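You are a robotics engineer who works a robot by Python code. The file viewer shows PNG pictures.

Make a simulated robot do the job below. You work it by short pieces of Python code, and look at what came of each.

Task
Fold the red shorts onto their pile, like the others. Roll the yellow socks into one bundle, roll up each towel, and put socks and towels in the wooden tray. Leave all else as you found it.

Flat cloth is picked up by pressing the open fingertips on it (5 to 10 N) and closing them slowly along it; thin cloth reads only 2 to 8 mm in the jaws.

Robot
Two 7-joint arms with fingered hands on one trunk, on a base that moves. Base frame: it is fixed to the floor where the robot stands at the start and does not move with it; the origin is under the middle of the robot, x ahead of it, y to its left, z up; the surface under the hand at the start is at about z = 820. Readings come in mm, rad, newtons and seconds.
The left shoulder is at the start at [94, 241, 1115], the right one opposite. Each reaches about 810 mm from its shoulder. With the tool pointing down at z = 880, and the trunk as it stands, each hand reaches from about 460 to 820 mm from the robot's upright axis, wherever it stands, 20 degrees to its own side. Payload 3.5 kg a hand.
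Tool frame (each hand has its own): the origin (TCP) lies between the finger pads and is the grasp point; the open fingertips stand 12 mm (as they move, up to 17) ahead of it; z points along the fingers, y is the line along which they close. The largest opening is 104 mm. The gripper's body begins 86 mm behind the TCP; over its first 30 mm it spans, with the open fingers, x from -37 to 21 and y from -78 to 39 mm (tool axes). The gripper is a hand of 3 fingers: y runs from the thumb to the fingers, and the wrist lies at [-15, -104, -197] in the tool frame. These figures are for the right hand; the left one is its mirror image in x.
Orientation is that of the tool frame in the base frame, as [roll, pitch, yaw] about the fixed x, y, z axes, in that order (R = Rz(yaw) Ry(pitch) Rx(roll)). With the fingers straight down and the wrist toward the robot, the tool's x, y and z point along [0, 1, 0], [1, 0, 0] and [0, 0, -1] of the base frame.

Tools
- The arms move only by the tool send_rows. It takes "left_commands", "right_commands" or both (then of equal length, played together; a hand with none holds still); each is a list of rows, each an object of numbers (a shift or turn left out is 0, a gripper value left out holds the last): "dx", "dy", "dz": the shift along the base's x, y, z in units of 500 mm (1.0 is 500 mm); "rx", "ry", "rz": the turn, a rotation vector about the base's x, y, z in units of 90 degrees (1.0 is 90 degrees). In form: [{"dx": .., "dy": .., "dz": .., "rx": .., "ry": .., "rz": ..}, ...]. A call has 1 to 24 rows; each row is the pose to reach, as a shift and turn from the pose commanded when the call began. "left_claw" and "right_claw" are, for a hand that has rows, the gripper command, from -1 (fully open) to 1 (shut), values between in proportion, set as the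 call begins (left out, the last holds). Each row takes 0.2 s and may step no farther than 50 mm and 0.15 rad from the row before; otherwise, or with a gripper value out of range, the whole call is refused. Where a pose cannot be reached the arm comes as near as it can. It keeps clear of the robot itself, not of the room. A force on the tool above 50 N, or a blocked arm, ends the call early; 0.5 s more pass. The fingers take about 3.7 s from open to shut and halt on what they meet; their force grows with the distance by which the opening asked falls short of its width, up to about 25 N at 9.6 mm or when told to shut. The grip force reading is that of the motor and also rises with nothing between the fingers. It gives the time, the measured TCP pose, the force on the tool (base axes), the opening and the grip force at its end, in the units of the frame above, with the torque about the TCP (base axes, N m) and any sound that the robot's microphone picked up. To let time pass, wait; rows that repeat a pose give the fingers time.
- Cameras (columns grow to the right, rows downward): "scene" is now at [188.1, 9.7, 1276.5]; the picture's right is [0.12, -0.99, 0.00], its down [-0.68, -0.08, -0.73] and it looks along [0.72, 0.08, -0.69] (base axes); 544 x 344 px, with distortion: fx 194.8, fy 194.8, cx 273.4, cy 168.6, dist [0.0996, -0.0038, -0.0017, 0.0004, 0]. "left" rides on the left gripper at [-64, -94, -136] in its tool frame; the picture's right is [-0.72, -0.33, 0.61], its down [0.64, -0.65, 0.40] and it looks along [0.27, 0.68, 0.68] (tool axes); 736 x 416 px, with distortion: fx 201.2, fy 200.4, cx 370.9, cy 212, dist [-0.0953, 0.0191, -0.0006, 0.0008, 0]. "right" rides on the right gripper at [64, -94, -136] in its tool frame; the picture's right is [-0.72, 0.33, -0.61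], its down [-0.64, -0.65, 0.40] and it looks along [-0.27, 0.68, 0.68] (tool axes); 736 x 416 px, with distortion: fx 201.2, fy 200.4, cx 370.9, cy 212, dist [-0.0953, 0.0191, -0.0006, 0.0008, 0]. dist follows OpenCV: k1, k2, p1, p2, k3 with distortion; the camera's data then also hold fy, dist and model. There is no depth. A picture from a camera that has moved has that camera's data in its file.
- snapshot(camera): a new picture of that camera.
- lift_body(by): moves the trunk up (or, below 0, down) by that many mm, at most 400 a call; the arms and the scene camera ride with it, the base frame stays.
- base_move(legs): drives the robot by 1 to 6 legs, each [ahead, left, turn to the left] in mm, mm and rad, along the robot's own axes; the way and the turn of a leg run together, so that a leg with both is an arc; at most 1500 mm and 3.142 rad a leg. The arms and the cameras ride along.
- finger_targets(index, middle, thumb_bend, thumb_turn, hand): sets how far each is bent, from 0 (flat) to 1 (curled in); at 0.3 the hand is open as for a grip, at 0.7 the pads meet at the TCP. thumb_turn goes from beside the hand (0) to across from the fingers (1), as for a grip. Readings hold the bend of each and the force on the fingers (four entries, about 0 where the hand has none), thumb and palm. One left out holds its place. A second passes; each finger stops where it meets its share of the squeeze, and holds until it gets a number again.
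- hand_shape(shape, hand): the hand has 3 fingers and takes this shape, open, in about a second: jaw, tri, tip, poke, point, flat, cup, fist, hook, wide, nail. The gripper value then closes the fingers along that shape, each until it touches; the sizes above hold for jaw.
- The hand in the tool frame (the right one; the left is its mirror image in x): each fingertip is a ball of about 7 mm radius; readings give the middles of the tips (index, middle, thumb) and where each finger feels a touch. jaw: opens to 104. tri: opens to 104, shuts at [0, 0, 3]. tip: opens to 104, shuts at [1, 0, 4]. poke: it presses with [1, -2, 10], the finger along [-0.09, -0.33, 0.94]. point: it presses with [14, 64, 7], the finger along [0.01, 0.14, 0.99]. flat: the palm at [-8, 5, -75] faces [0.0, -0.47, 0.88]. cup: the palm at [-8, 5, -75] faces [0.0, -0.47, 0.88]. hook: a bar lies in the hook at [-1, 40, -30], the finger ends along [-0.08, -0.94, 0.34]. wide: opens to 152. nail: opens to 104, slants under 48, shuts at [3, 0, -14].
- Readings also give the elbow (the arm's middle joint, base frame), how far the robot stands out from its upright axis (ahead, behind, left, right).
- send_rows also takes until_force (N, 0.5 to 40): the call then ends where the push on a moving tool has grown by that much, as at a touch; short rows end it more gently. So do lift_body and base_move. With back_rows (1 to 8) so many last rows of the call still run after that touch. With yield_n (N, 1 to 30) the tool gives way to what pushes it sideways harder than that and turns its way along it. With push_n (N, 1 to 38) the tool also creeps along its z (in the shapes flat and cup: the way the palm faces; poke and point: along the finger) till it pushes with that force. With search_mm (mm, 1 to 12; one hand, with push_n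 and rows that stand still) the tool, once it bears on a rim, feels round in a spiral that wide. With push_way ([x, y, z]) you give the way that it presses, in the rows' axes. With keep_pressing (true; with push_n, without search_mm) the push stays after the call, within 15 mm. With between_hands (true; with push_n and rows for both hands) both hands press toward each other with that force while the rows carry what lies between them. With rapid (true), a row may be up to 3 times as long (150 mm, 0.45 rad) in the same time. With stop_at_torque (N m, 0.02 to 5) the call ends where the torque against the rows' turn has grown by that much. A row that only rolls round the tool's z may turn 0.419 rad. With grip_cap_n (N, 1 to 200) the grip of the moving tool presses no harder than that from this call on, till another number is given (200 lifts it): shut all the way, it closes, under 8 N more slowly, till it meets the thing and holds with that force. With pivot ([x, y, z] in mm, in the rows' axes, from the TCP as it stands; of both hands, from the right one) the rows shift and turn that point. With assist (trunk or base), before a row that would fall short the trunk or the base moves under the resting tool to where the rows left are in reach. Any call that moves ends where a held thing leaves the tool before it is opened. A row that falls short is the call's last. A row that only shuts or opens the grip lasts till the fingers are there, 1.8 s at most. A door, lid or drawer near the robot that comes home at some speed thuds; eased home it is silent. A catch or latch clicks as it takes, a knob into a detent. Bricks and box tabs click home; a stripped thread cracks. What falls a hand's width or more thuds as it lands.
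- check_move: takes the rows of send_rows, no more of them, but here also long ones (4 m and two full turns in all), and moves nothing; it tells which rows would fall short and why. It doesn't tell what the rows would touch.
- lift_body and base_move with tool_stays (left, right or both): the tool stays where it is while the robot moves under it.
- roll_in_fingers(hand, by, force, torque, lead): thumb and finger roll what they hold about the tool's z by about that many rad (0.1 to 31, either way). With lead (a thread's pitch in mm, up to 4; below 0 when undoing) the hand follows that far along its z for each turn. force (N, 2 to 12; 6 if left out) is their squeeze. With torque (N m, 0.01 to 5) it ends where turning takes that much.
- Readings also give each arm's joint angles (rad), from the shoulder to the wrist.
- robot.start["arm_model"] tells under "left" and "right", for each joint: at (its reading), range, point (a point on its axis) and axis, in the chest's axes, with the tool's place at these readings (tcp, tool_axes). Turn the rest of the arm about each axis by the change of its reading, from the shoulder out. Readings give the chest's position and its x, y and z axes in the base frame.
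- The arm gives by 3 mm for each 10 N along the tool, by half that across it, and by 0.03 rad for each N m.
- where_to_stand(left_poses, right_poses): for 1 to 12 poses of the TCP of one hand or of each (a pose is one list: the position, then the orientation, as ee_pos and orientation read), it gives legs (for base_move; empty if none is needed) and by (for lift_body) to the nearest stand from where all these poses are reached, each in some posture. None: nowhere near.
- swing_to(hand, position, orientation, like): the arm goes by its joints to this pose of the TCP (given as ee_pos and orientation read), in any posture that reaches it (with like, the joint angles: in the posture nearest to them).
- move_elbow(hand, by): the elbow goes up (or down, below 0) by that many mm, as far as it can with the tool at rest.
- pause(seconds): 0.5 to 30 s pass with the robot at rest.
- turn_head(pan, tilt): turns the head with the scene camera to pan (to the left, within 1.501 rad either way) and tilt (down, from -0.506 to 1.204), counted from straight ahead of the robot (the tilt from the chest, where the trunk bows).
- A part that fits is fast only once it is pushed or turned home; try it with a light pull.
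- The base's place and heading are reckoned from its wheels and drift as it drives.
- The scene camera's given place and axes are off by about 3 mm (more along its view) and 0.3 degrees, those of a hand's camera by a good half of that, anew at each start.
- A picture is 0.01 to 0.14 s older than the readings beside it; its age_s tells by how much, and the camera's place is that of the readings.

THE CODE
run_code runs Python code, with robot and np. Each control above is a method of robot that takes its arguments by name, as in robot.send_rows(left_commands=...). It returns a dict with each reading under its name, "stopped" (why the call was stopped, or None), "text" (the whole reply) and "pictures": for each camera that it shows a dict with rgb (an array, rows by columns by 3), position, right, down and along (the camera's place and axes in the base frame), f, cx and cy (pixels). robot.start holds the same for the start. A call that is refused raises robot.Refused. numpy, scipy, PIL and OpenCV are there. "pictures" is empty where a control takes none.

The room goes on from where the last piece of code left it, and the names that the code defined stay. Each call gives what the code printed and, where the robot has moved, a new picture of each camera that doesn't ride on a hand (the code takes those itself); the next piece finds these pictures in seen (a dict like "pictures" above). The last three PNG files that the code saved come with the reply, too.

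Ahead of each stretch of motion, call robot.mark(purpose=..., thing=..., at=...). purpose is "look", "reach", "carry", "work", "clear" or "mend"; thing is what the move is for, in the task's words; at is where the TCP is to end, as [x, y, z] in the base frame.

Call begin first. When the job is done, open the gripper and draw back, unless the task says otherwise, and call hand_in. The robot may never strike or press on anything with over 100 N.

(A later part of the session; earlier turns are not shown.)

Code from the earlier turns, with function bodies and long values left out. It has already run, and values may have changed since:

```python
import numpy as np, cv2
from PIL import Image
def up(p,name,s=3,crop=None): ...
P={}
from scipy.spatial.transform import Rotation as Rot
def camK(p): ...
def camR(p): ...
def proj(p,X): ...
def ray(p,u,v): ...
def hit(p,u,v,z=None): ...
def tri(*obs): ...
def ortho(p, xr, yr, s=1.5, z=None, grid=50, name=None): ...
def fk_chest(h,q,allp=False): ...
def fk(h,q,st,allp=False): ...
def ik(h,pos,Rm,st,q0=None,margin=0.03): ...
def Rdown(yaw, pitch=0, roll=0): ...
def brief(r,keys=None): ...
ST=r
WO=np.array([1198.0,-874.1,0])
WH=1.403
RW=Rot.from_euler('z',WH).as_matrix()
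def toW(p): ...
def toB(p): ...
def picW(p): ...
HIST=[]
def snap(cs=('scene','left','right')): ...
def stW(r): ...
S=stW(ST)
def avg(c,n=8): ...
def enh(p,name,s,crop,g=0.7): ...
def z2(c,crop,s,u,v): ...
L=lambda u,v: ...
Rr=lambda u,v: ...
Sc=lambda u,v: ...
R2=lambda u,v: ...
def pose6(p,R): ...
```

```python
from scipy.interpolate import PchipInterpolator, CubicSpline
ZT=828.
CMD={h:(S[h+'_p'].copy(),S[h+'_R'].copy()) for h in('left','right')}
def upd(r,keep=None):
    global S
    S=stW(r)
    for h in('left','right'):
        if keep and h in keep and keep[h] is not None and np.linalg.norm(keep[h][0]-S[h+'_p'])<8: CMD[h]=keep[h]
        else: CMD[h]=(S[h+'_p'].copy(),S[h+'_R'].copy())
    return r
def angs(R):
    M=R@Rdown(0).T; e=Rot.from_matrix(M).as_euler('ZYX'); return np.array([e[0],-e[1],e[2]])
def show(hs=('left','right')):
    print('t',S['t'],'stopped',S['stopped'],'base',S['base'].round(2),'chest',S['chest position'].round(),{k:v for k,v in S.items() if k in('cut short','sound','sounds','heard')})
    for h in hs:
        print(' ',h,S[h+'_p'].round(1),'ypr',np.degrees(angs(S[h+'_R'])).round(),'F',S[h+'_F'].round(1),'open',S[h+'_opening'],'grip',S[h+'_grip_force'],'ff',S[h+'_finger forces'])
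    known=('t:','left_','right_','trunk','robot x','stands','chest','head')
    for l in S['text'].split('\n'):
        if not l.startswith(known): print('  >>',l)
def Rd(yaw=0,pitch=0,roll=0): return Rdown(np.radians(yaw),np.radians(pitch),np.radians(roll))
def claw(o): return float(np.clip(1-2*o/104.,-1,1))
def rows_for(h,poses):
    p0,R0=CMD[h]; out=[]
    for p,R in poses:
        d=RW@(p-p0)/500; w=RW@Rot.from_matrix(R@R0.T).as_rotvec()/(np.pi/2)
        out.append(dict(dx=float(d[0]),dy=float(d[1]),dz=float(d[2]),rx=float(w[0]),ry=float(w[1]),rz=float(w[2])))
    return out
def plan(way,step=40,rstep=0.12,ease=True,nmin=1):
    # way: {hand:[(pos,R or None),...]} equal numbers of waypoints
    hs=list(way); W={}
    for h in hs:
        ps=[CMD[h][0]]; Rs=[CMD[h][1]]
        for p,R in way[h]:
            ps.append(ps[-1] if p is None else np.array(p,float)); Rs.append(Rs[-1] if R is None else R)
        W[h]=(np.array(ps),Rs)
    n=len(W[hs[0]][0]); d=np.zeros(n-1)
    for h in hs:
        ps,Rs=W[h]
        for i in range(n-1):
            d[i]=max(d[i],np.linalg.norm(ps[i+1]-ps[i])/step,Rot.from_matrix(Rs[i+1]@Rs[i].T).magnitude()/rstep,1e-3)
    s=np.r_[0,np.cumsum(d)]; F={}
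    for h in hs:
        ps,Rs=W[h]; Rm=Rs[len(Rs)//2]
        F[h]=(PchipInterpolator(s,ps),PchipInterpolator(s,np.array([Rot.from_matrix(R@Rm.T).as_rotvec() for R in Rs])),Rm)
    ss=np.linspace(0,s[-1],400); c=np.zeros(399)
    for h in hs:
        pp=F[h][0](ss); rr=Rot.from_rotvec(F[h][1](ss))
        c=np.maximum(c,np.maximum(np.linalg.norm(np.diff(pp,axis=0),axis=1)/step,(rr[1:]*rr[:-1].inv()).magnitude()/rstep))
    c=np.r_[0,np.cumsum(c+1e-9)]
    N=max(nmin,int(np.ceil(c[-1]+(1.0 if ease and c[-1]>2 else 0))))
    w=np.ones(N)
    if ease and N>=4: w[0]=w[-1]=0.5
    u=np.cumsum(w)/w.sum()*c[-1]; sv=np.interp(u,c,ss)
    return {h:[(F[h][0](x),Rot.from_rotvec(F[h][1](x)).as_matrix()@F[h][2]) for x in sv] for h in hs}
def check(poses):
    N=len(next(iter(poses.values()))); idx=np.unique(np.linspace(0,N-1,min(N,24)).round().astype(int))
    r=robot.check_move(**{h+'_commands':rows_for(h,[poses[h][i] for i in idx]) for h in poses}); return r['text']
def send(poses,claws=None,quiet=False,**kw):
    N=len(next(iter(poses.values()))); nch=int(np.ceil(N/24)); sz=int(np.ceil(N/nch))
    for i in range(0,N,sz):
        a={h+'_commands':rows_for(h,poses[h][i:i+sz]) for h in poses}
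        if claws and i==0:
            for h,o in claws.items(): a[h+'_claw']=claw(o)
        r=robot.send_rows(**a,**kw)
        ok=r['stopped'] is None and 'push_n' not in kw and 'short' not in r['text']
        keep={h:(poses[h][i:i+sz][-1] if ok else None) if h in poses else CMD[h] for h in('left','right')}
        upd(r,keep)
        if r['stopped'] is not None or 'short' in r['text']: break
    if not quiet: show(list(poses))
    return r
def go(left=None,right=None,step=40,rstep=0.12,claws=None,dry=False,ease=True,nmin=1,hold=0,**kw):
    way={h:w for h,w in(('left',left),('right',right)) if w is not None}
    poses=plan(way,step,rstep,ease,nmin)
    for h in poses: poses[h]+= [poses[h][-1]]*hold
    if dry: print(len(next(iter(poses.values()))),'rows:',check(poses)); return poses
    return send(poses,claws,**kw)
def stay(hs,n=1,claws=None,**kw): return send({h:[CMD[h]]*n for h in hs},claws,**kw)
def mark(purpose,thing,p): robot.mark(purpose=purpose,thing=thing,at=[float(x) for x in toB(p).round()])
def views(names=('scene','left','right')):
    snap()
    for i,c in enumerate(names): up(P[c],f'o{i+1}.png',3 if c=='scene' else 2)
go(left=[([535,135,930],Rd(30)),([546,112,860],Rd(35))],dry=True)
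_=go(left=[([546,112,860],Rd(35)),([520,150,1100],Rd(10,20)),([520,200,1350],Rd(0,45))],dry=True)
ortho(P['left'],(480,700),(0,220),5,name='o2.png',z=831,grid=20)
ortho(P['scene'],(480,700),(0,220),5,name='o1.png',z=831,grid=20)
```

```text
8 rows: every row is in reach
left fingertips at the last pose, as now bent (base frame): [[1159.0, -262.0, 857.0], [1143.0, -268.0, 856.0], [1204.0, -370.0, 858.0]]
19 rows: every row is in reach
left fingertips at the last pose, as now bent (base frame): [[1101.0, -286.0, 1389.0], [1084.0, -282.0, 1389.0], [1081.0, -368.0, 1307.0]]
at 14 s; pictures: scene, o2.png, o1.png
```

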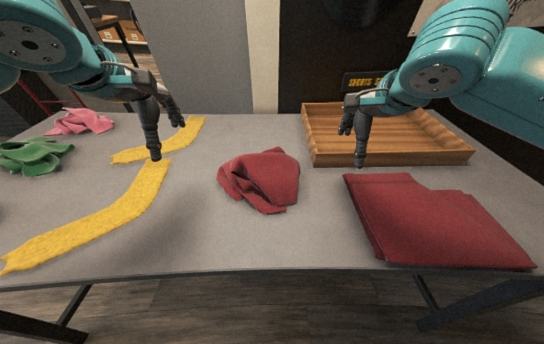

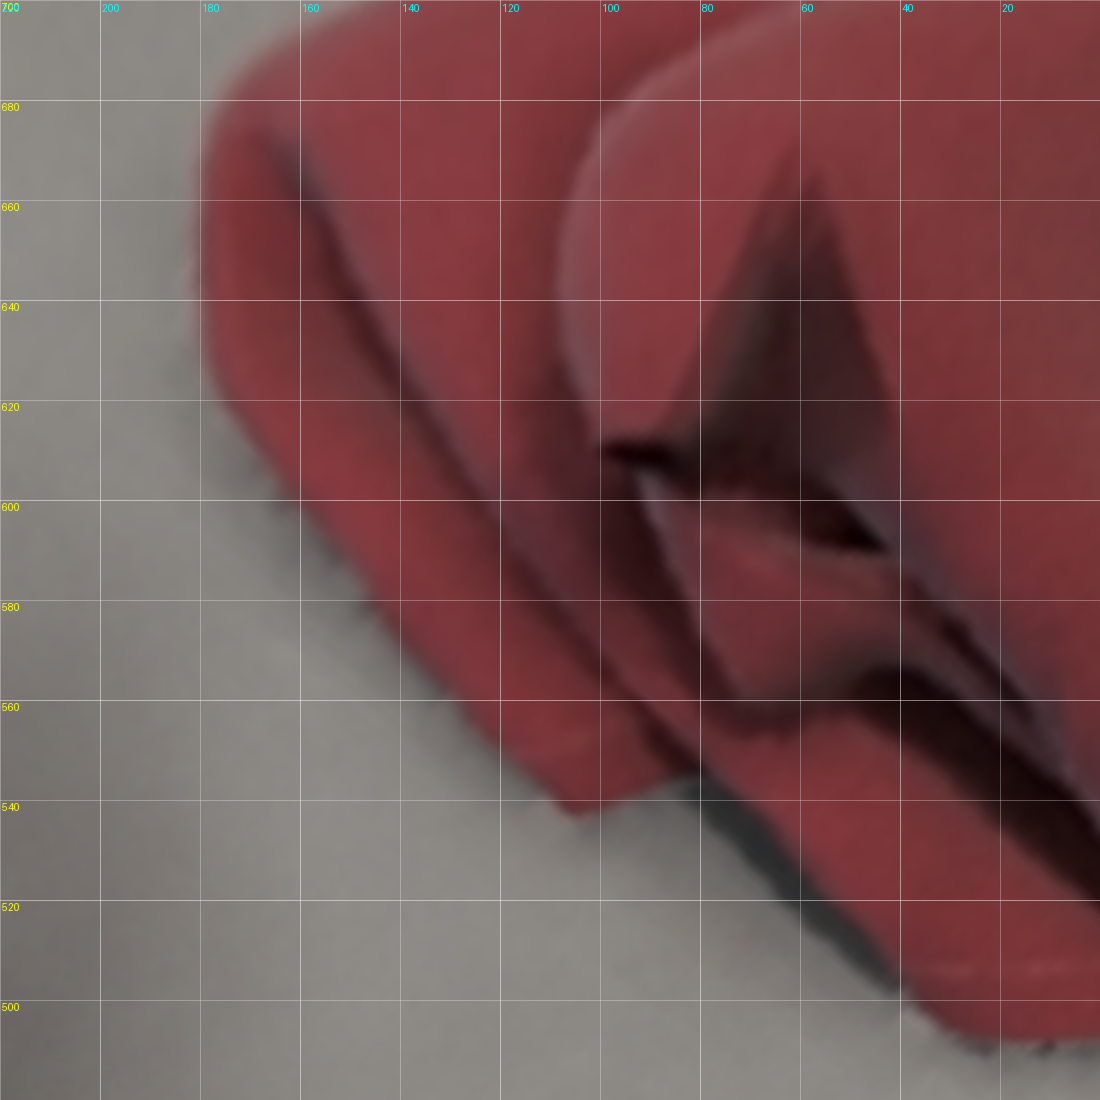

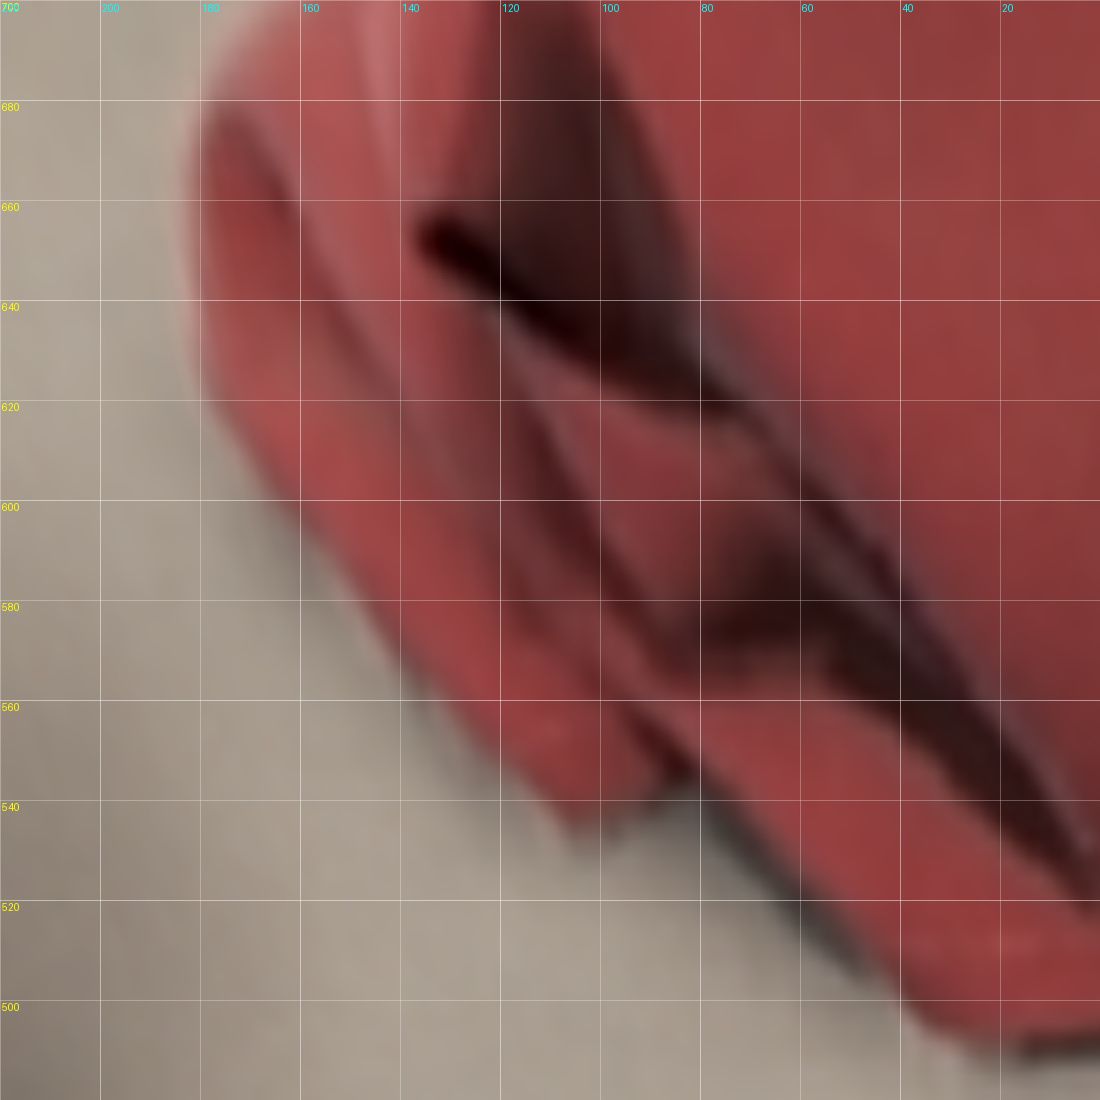

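```python
mark('reach','the red shorts',[556,110,845])
go(left=[([535,160,915],Rd(28)),([556,110,858],Rd(38))],claws={'left':48})
print(S['left_fingertips'])
snap(['left']); up(P['left'],'o1.png',2)
go(left=[([556,110,835],None)],step=5,ease=False,until_force=4)
print(S['left_fingertips'])
snap(['left']); up(P['left'],'o2.png',2)
```

```text
t 16.0 stopped None base [-0.05 -0.31  0.  ] chest [  73.   -3. 1119.] {}
  left [556.4 110.5 857.4] ypr [38. -0.  0.] F [0.9 0.2 0.7] open 47.3 grip 0.0 ff [0.0, 0.0, 0.1, 0.0, 0.0, 0.1]
  >> left joints allow a turn about the tool's z of: [3.491, -1.571]
[[-6.2, 30.7, 4.4], [11.1, 30.2, 3.9], [-0.1, -32.3, 2.9]]
t 17.4 stopped None base [ 0.05 -0.3   0.  ] chest [  73.   -4. 1119.] {}
  left [555.9 109.8 835.1] ypr [38. -0. -0.] F [ 1.1 -0.3  1.1] open 47.5 grip 0.0 ff [0.0, 0.0, 0.1, 0.1, 0.0, 0.1]
  >> left joints allow a turn about the tool's z of: [3.316, -1.745]
[[-6.2, 30.7, 4.4], [11.1, 30.2, 3.9], [-0.1, -32.3, 2.9]]
at 17 s; pictures: scene, o1.png, o2.png
```

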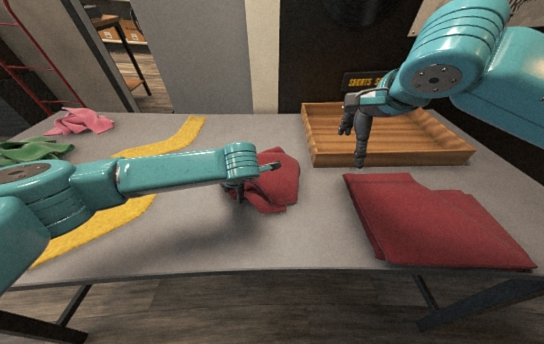

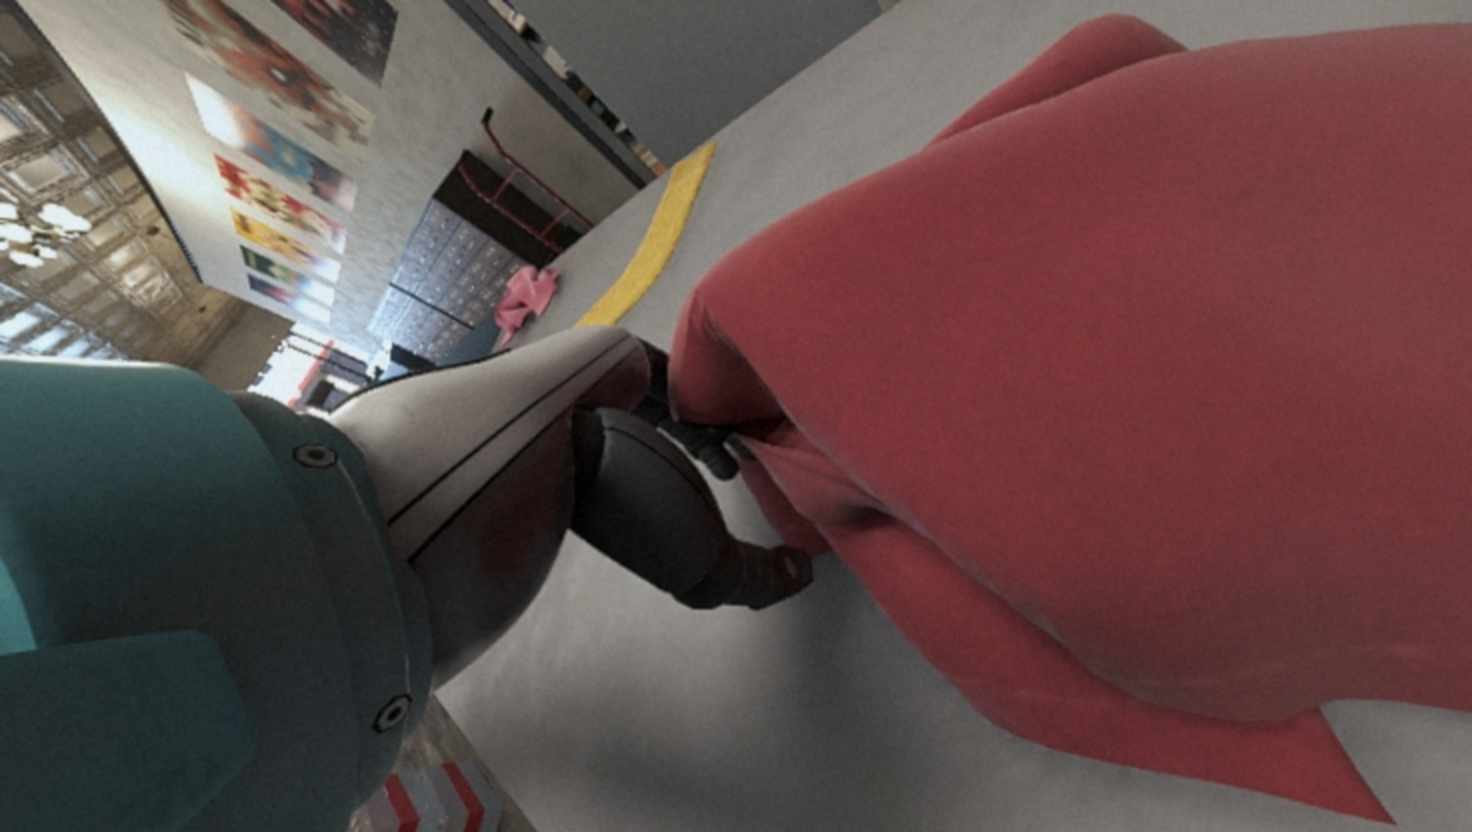

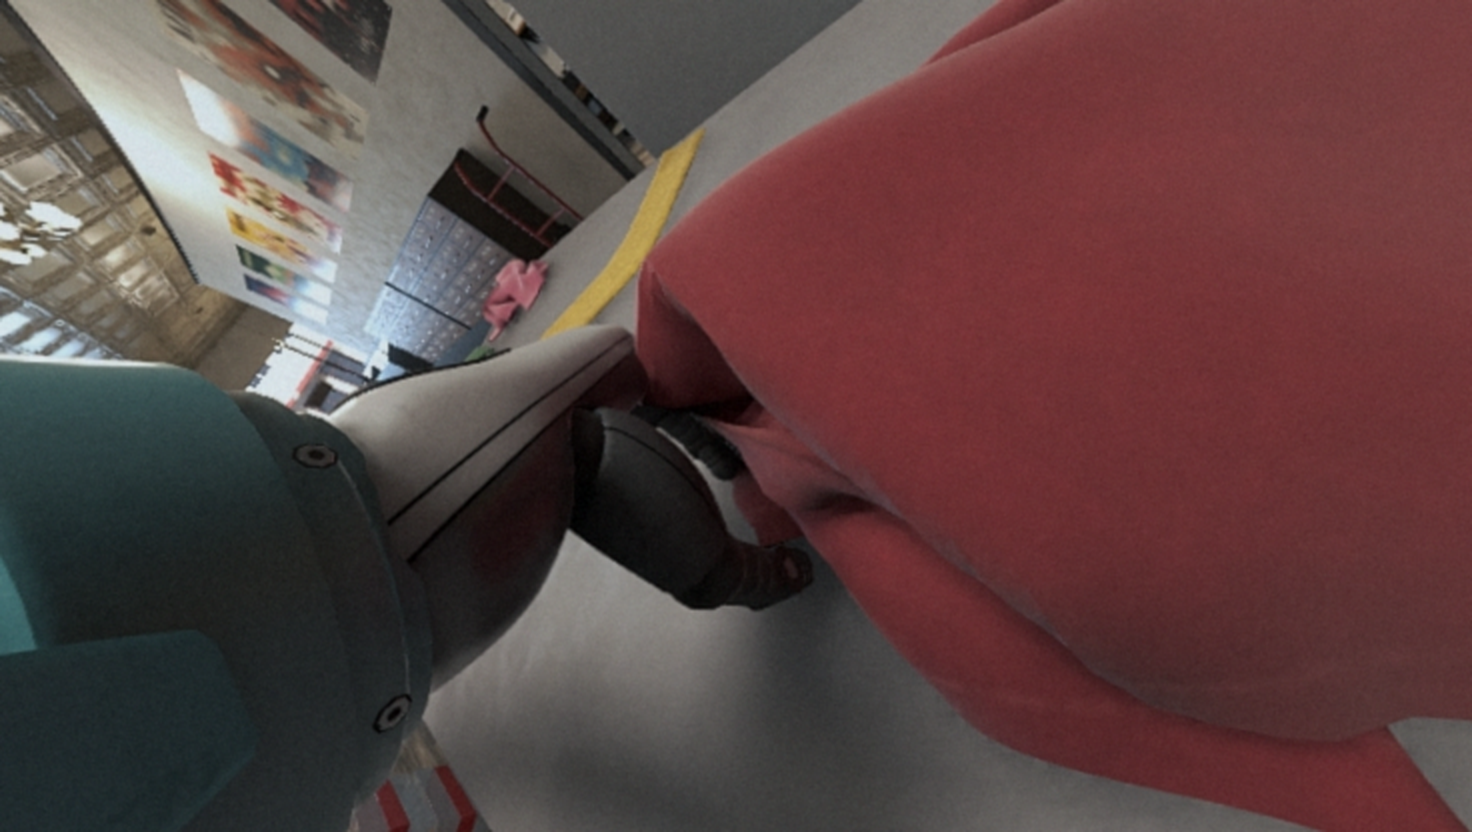

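```python
go(left=[([560,105,833],None),([560,105,822],None)],step=4,ease=False,until_force=5)
print(S['left_fingertips'])
snap(['left']); up(P['left'],'o1.png',5,(280,150,500,340))
```

```text
t 18.8 stopped stopped in row 4 (left hand): the force on the tool changed by as much as was asked; the commanded pose now lies on the row's line, as far along as the tool got base [-0.05 -0.31  0.  ] chest [  73.   -4. 1119.] {}
  left [560.5 104.9 834.4] ypr [38.  0. -0.] F [-0.   0.2  2.6] open 47.5 grip 0.0 ff [0.2, 0.0, 0.0, 0.0, 0.0, 0.0]
  >> left joints allow a turn about the tool's z of: [3.316, -1.745]
  >> stopped in row 4 (left hand): the force on the tool changed by as much as was asked; the commanded pose now lies on the row's line, as far along as the tool got
[[-6.2, 30.8, 5.6], [11.1, 30.2, 3.9], [-0.1, -32.3, 2.9]]
at 19 s; pictures: scene, o1.png
```

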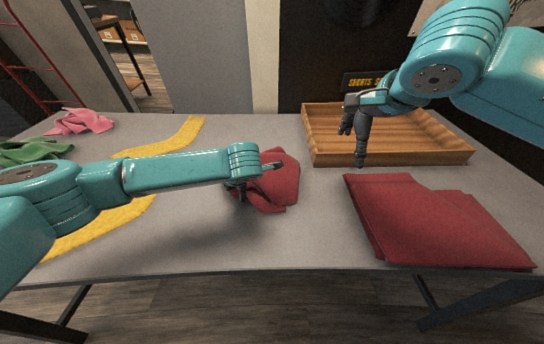

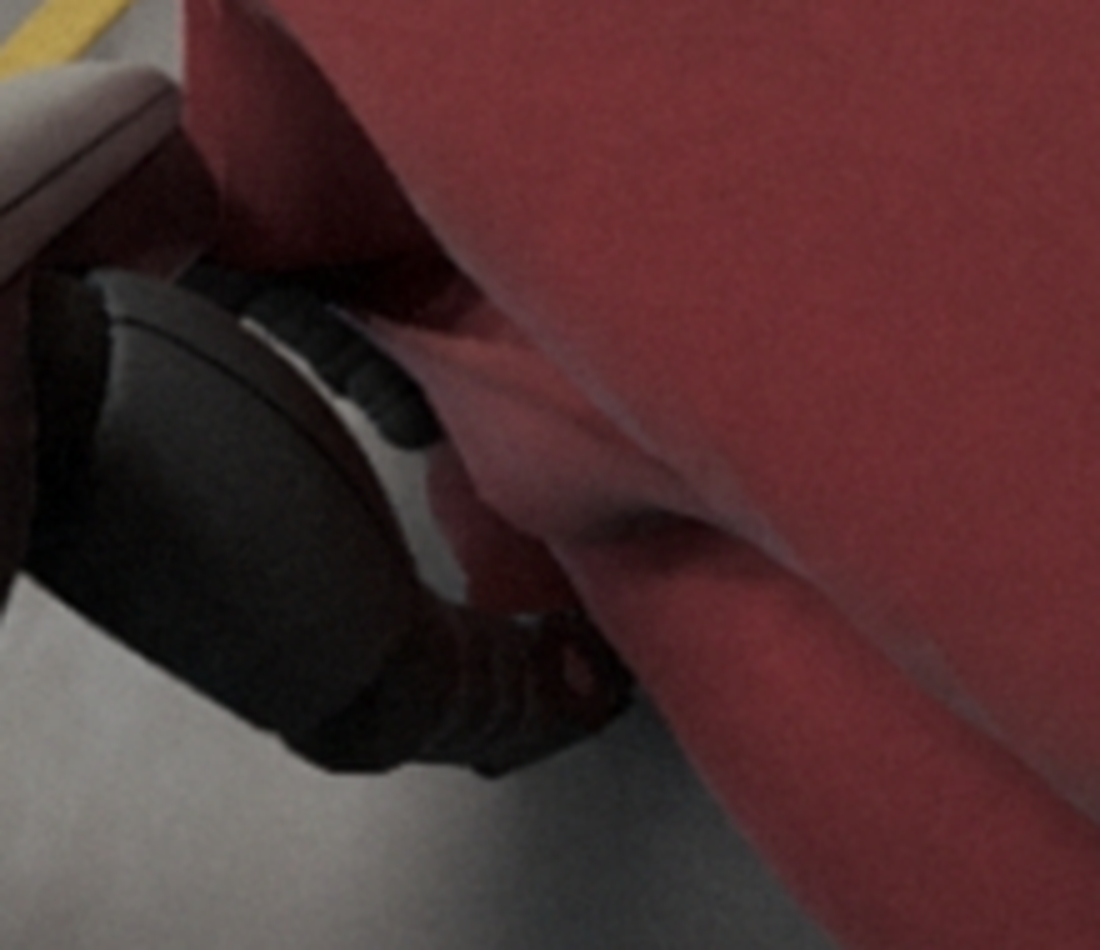

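```python
stay(['left'],3,push_n=6)
stay(['left'],9,claws={'left':0},push_n=6)
print(S['left_fingertips'])
snap(['left']); up(P['left'],'o1.png',5,(280,150,500,340))
mark('work','the red shorts',[520,170,900])
go(left=[([556,112,860],None),([535,150,900],None)],step=20)
snap(); up(P['left'],'o2.png',2); up(P['right'],'o3.png',2)
```

```text
t 19.5 stopped None base [-0.05 -0.31  0.  ] chest [  73.   -4. 1119.] {}
  left [560.7 105.  833.4] ypr [38.  0. -0.] F [0.1 0.  4.1] open 48.4 grip 0.0 ff [0.0, 0.0, 0.0, 0.0, 0.0, 0.1]
  >> left joints allow a turn about the tool's z of: [3.316, -1.745]
t 23.7 stopped None base [ 0.05 -0.3   0.  ] chest [  73.   -4. 1119.] {}
  left [560.8 105.1 833.9] ypr [38.  0. -0.] F [1.1 0.3 6.3] open 0.0 grip 25.0 ff [0.1, 0.1, 0.0, 0.1, 0.0, 0.1]
  >> left joints allow a turn about the tool's z of: [3.316, -1.745]
[[-6.8, 2.9, 4.8], [9.8, 0.0, 3.5], [-0.8, -9.9, 3.8]]
t 25.5 stopped None base [-0.05 -0.31  0.  ] chest [  73.   -4. 1119.] {}
  left [534.2 149.8 897.4] ypr [38. -0.  0.] F [ 0.5 -1.1 -0.1] open 0.0 grip 25.1 ff [0.0, 0.0, 0.0, 0.0, 0.1, 0.0]
  >> left joints allow a turn about the tool's z of: [4.363, -1.396]
at 26 s; pictures: scene, o1.png, o2.png, o3.png
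```

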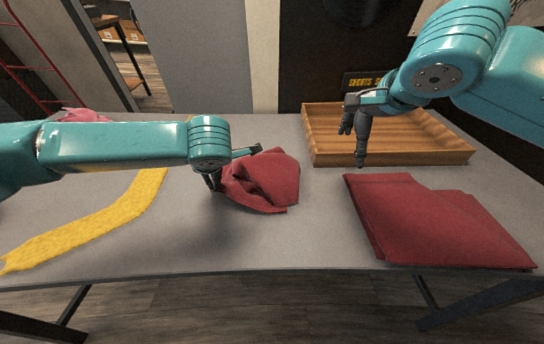

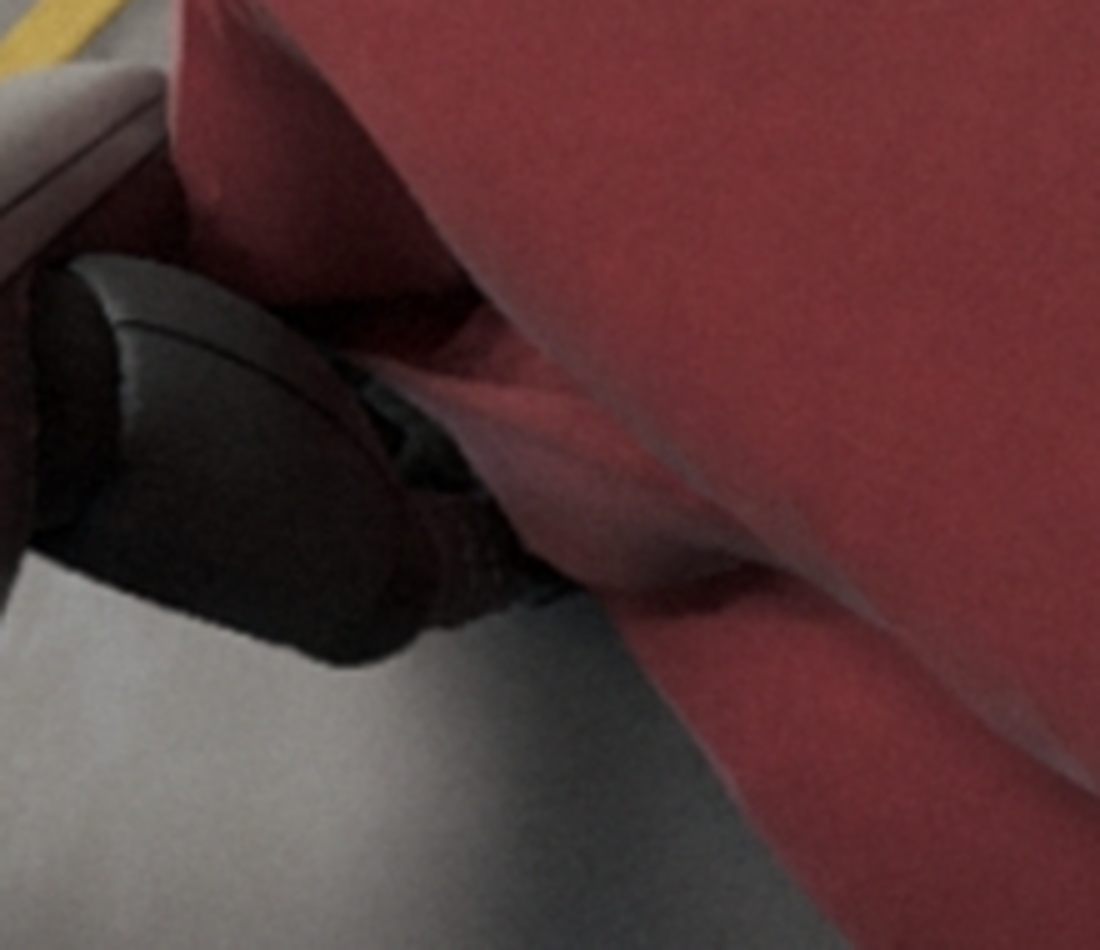

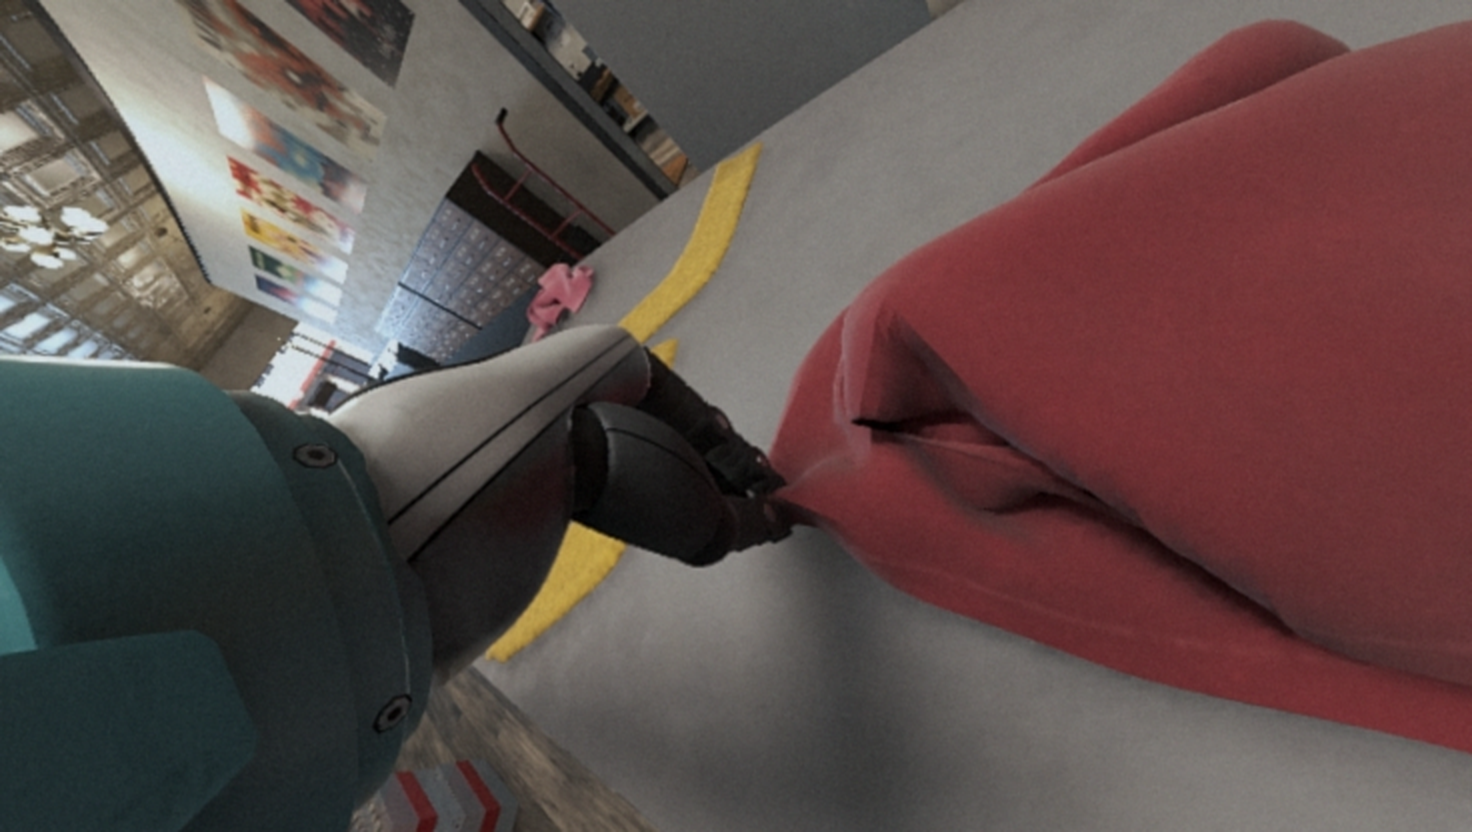

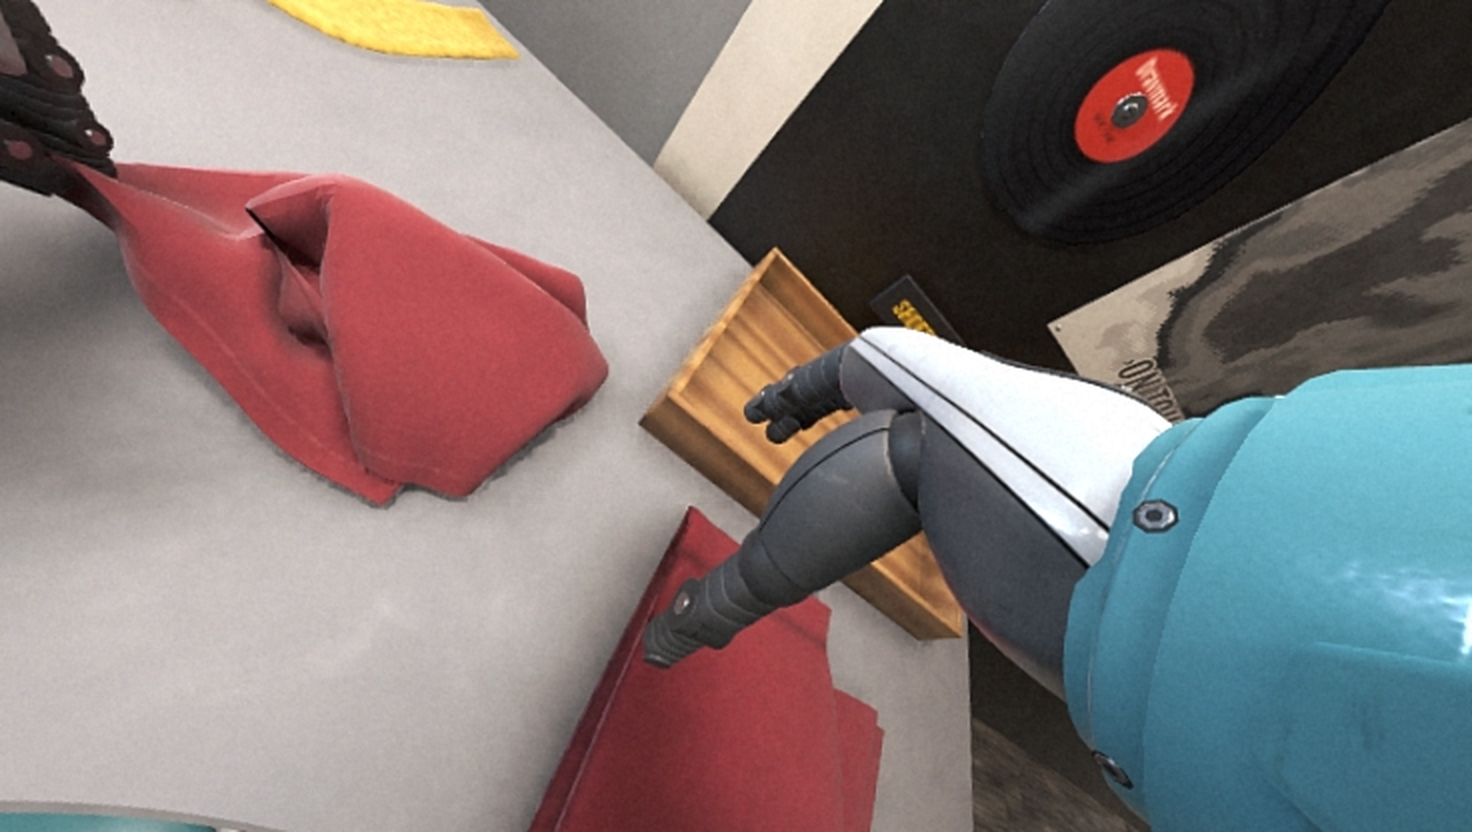

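```python
ZT=822.
def pinch(hs,f=6,n0=3,n1=1):
    stay(hs,n0,push_n=f,quiet=True)
    return stay(hs,n1,claws={h:0 for h in hs},push_n=f)
mark('reach','the red shorts',[549,-64,835])
go(right=[([545,-80,900],Rd(5)),([549,-64,846],Rd(5))],claws={'right':48},quiet=True)
go(right=[([549,-64,826],None)],step=5,ease=False,until_force=4)
snap(['right']); up(P['right'],'o1.png',2)
pinch(['right'])
print(S['right_fingertips'])
mark('work','the red shorts',[520,-100,950])
go(right=[([545,-70,870],None),([525,-110,950],None)],left=[([530,165,915],None),([520,200,950],Rd(15))],step=20)
views()
```

```text
t 28.9 stopped stopped in row 5 (right hand): the force on the tool changed by as much as was asked; the commanded pose now lies on the row's line, as far along as the tool got base [-0.05 -0.31  0.  ] chest [  73.   -4. 1120.] {}
  right [549.  -63.8 837.9] ypr [5. 0. 0.] F [-0.4 -0.3  2.2] open 48.0 grip 0.0 ff [0.0, 0.1, 0.1, 0.1, 0.0, 0.1]
  >> right joints allow a turn about the tool's z of: [0.698, -2.618]
  >> stopped in row 5 (right hand): the force on the tool changed by as much as was asked; the commanded pose now lies on the row's line, as far along as the tool got
t 33.2 stopped None base [-0.07 -0.21  0.  ] chest [  72.   -3. 1120.] {}
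  right [548.5 -62.9 834.3] ypr [5. 0. 0.] F [-0.8  1.1  5.4] open 0.0 grip 25.0 ff [0.0, 0.0, 0.0, 0.0, 0.1, 0.0]
  >> right joints allow a turn about the tool's z of: [0.698, -2.618]
[[5.2, 10.6, 2.2], [-12.3, 0.3, 3.9], [3.6, -6.3, 3.0]]
t 35.3 stopped None base [-0.05 -0.31  0.  ] chest [  73.   -4. 1120.] {}
  left [519.5 199.7 947.5] ypr [15. -0.  0.] F [ 0.7 -0.6 -0.5] open 0.0 grip 25.2 ff [0.1, 0.1, 0.0, 0.1, 0.0, 0.0]
  right [ 525.  -110.7  947.3] ypr [ 5. -0. -0.] F [-0.3  0.5 -0.3] open 0.0 grip 24.8 ff [0.0, 0.0, 0.1, 0.0, 0.0, 0.0]
  >> left joints allow a turn about the tool's z of: [4.014, -2.094]
  >> right joints allow a turn about the tool's z of: [2.443, -3.665]
at 36 s; pictures: scene, o1.png, o2.png, o3.png
```

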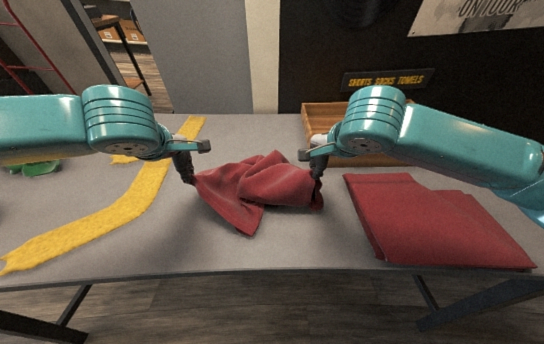

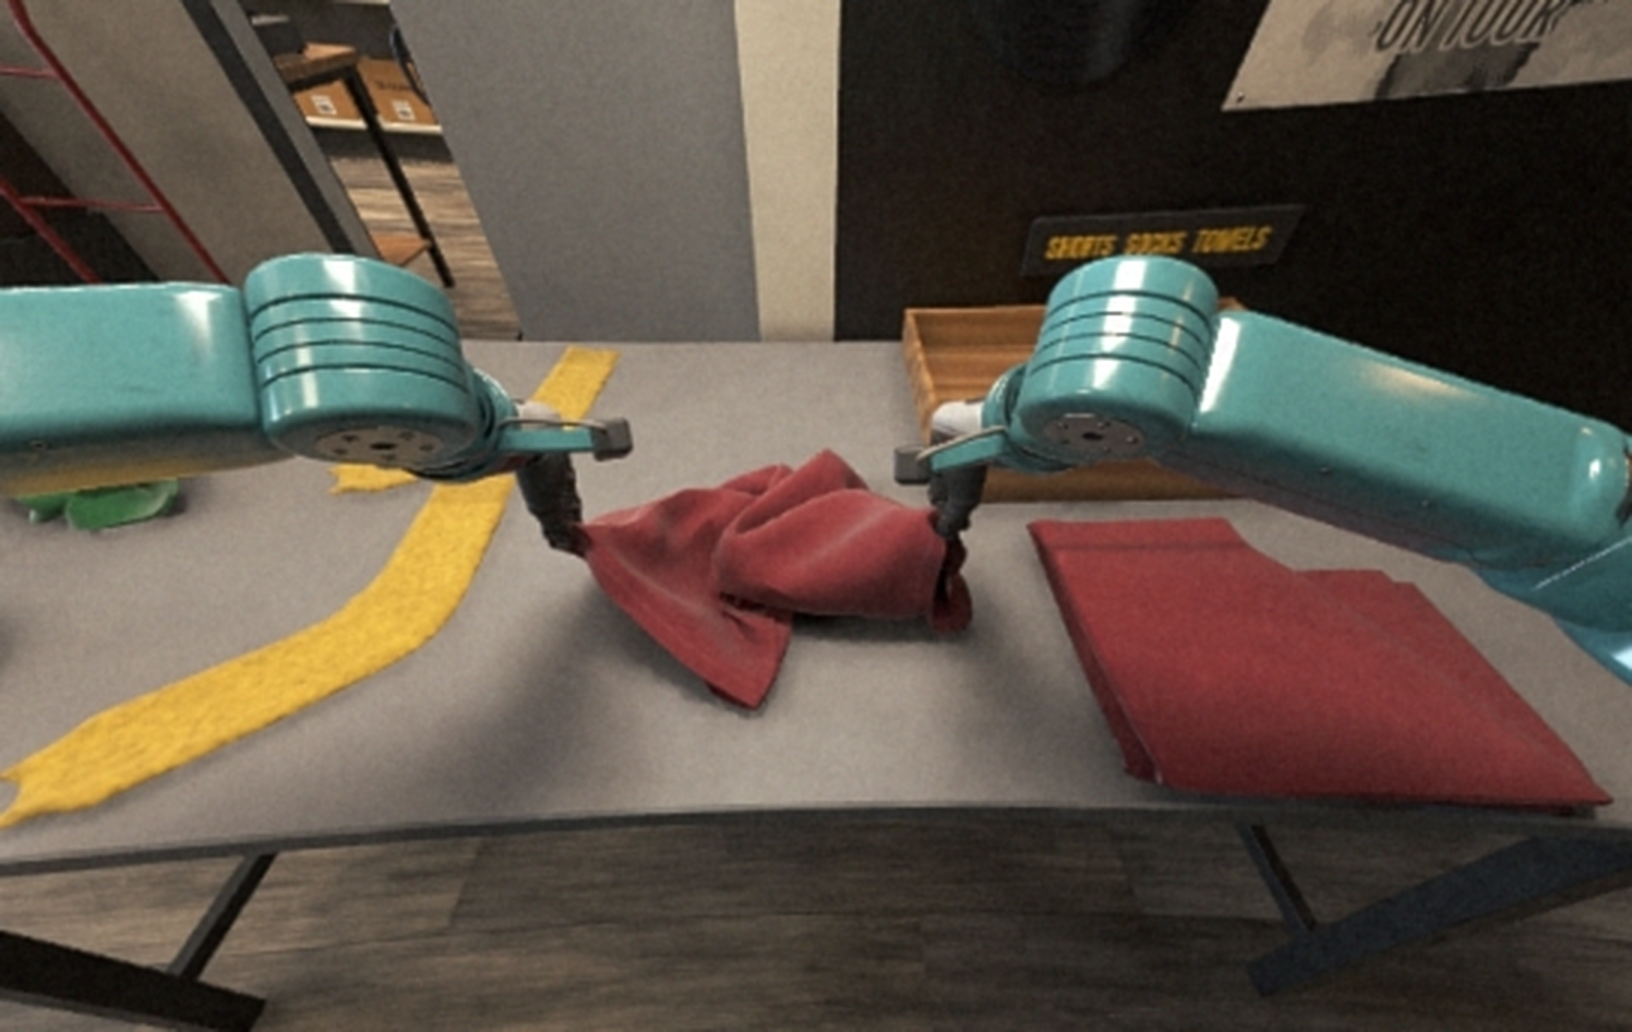

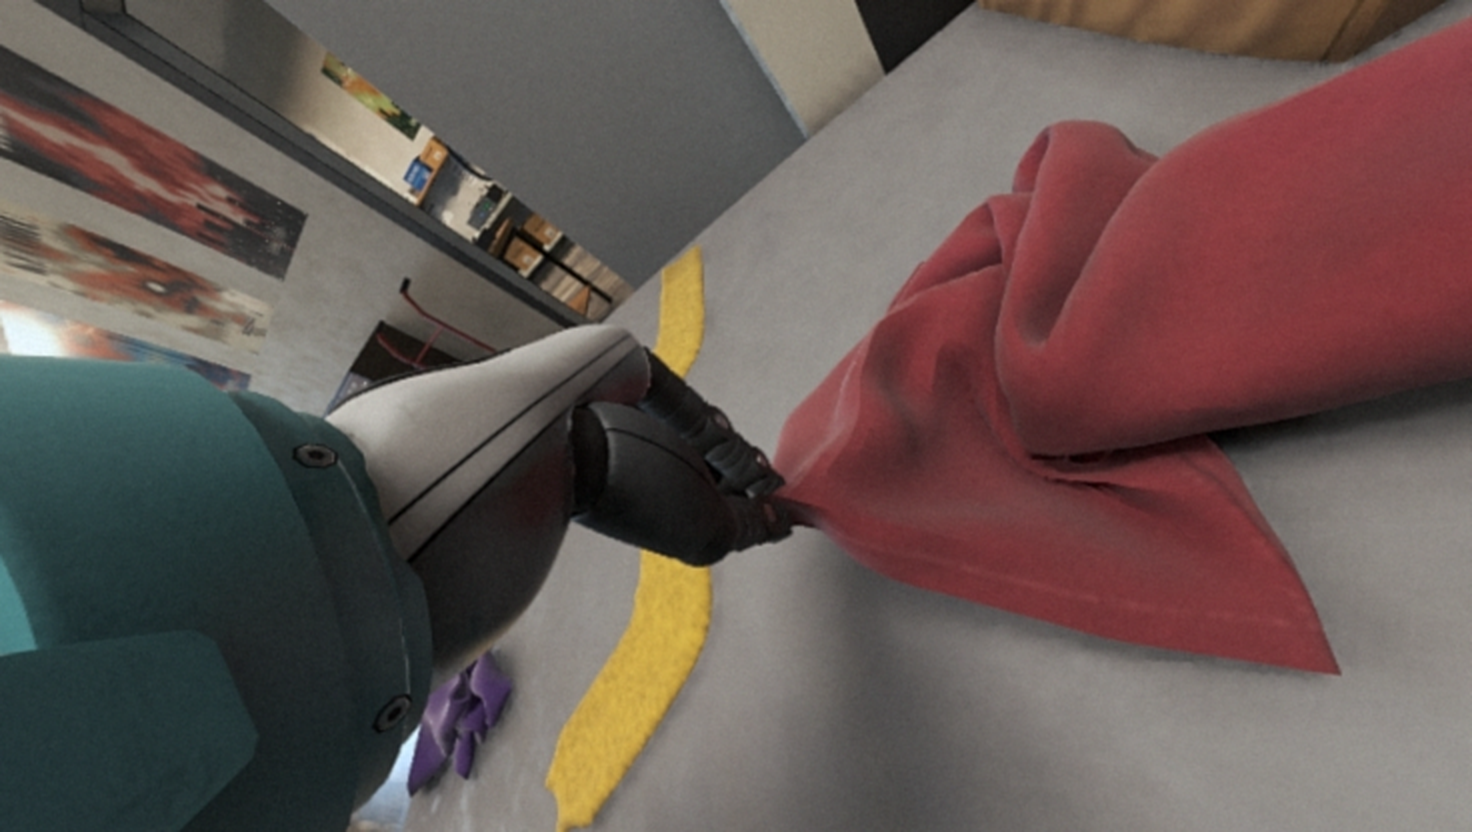

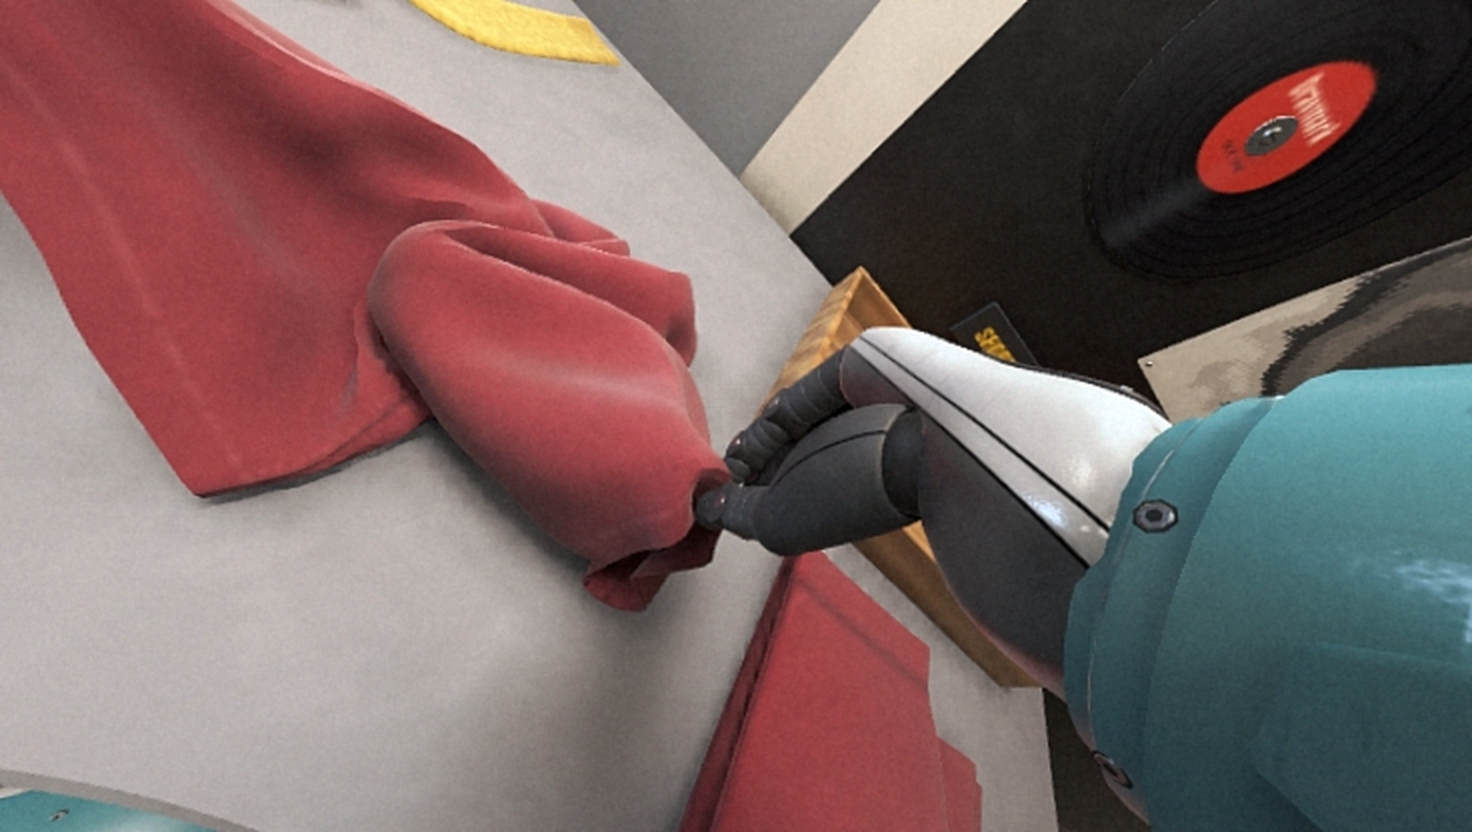

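```python
mark('work','the red shorts',[600,270,1330])
wl=[([560,250,1120],Rd(5,20)),([610,280,1330],Rd(0,45))]; wr=[([560,-150,1120],Rd(0,20)),([610,-170,1330],Rd(0,45))]
go(left=wl,right=wr,step=30,dry=True)
go(left=wl,right=wr,step=30,hold=3)
views()
```

```text
15 rows: every row is in reach
left fingertips at the last pose, as now bent (base frame): [[1032.0, -223.0, 1327.0], [1015.0, -223.0, 1324.0], [1024.0, -231.0, 1317.0]]
right fingertips at the last pose, as now bent (base frame): [[1465.0, -291.0, 1332.0], [1479.0, -299.0, 1325.0], [1464.0, -301.0, 1321.0]]
t 39.7 stopped None base [-0.05 -0.31  0.  ] chest [  73.   -4. 1120.] {}
  left [ 609.4  279.3 1327.2] ypr [-0. 45.  0.] F [ 0.2 -1.6 -4.3] open 0.0 grip 24.8 ff [0.0, 0.1, 0.1, 0.1, 0.0, 0.0]
  right [ 610.8 -170.9 1326.5] ypr [-1. 45.  0.] F [ 2.2  0.3 -0.7] open 0.0 grip 25.6 ff [0.0, 0.0, 0.0, 0.0, 0.1, 0.0]
  >> left joints allow a turn about the tool's z of: [1.92, -2.269]
  >> right joints allow a turn about the tool's z of: [2.094, -2.094]
at 40 s; pictures: scene, o1.png, o2.png, o3.png
```

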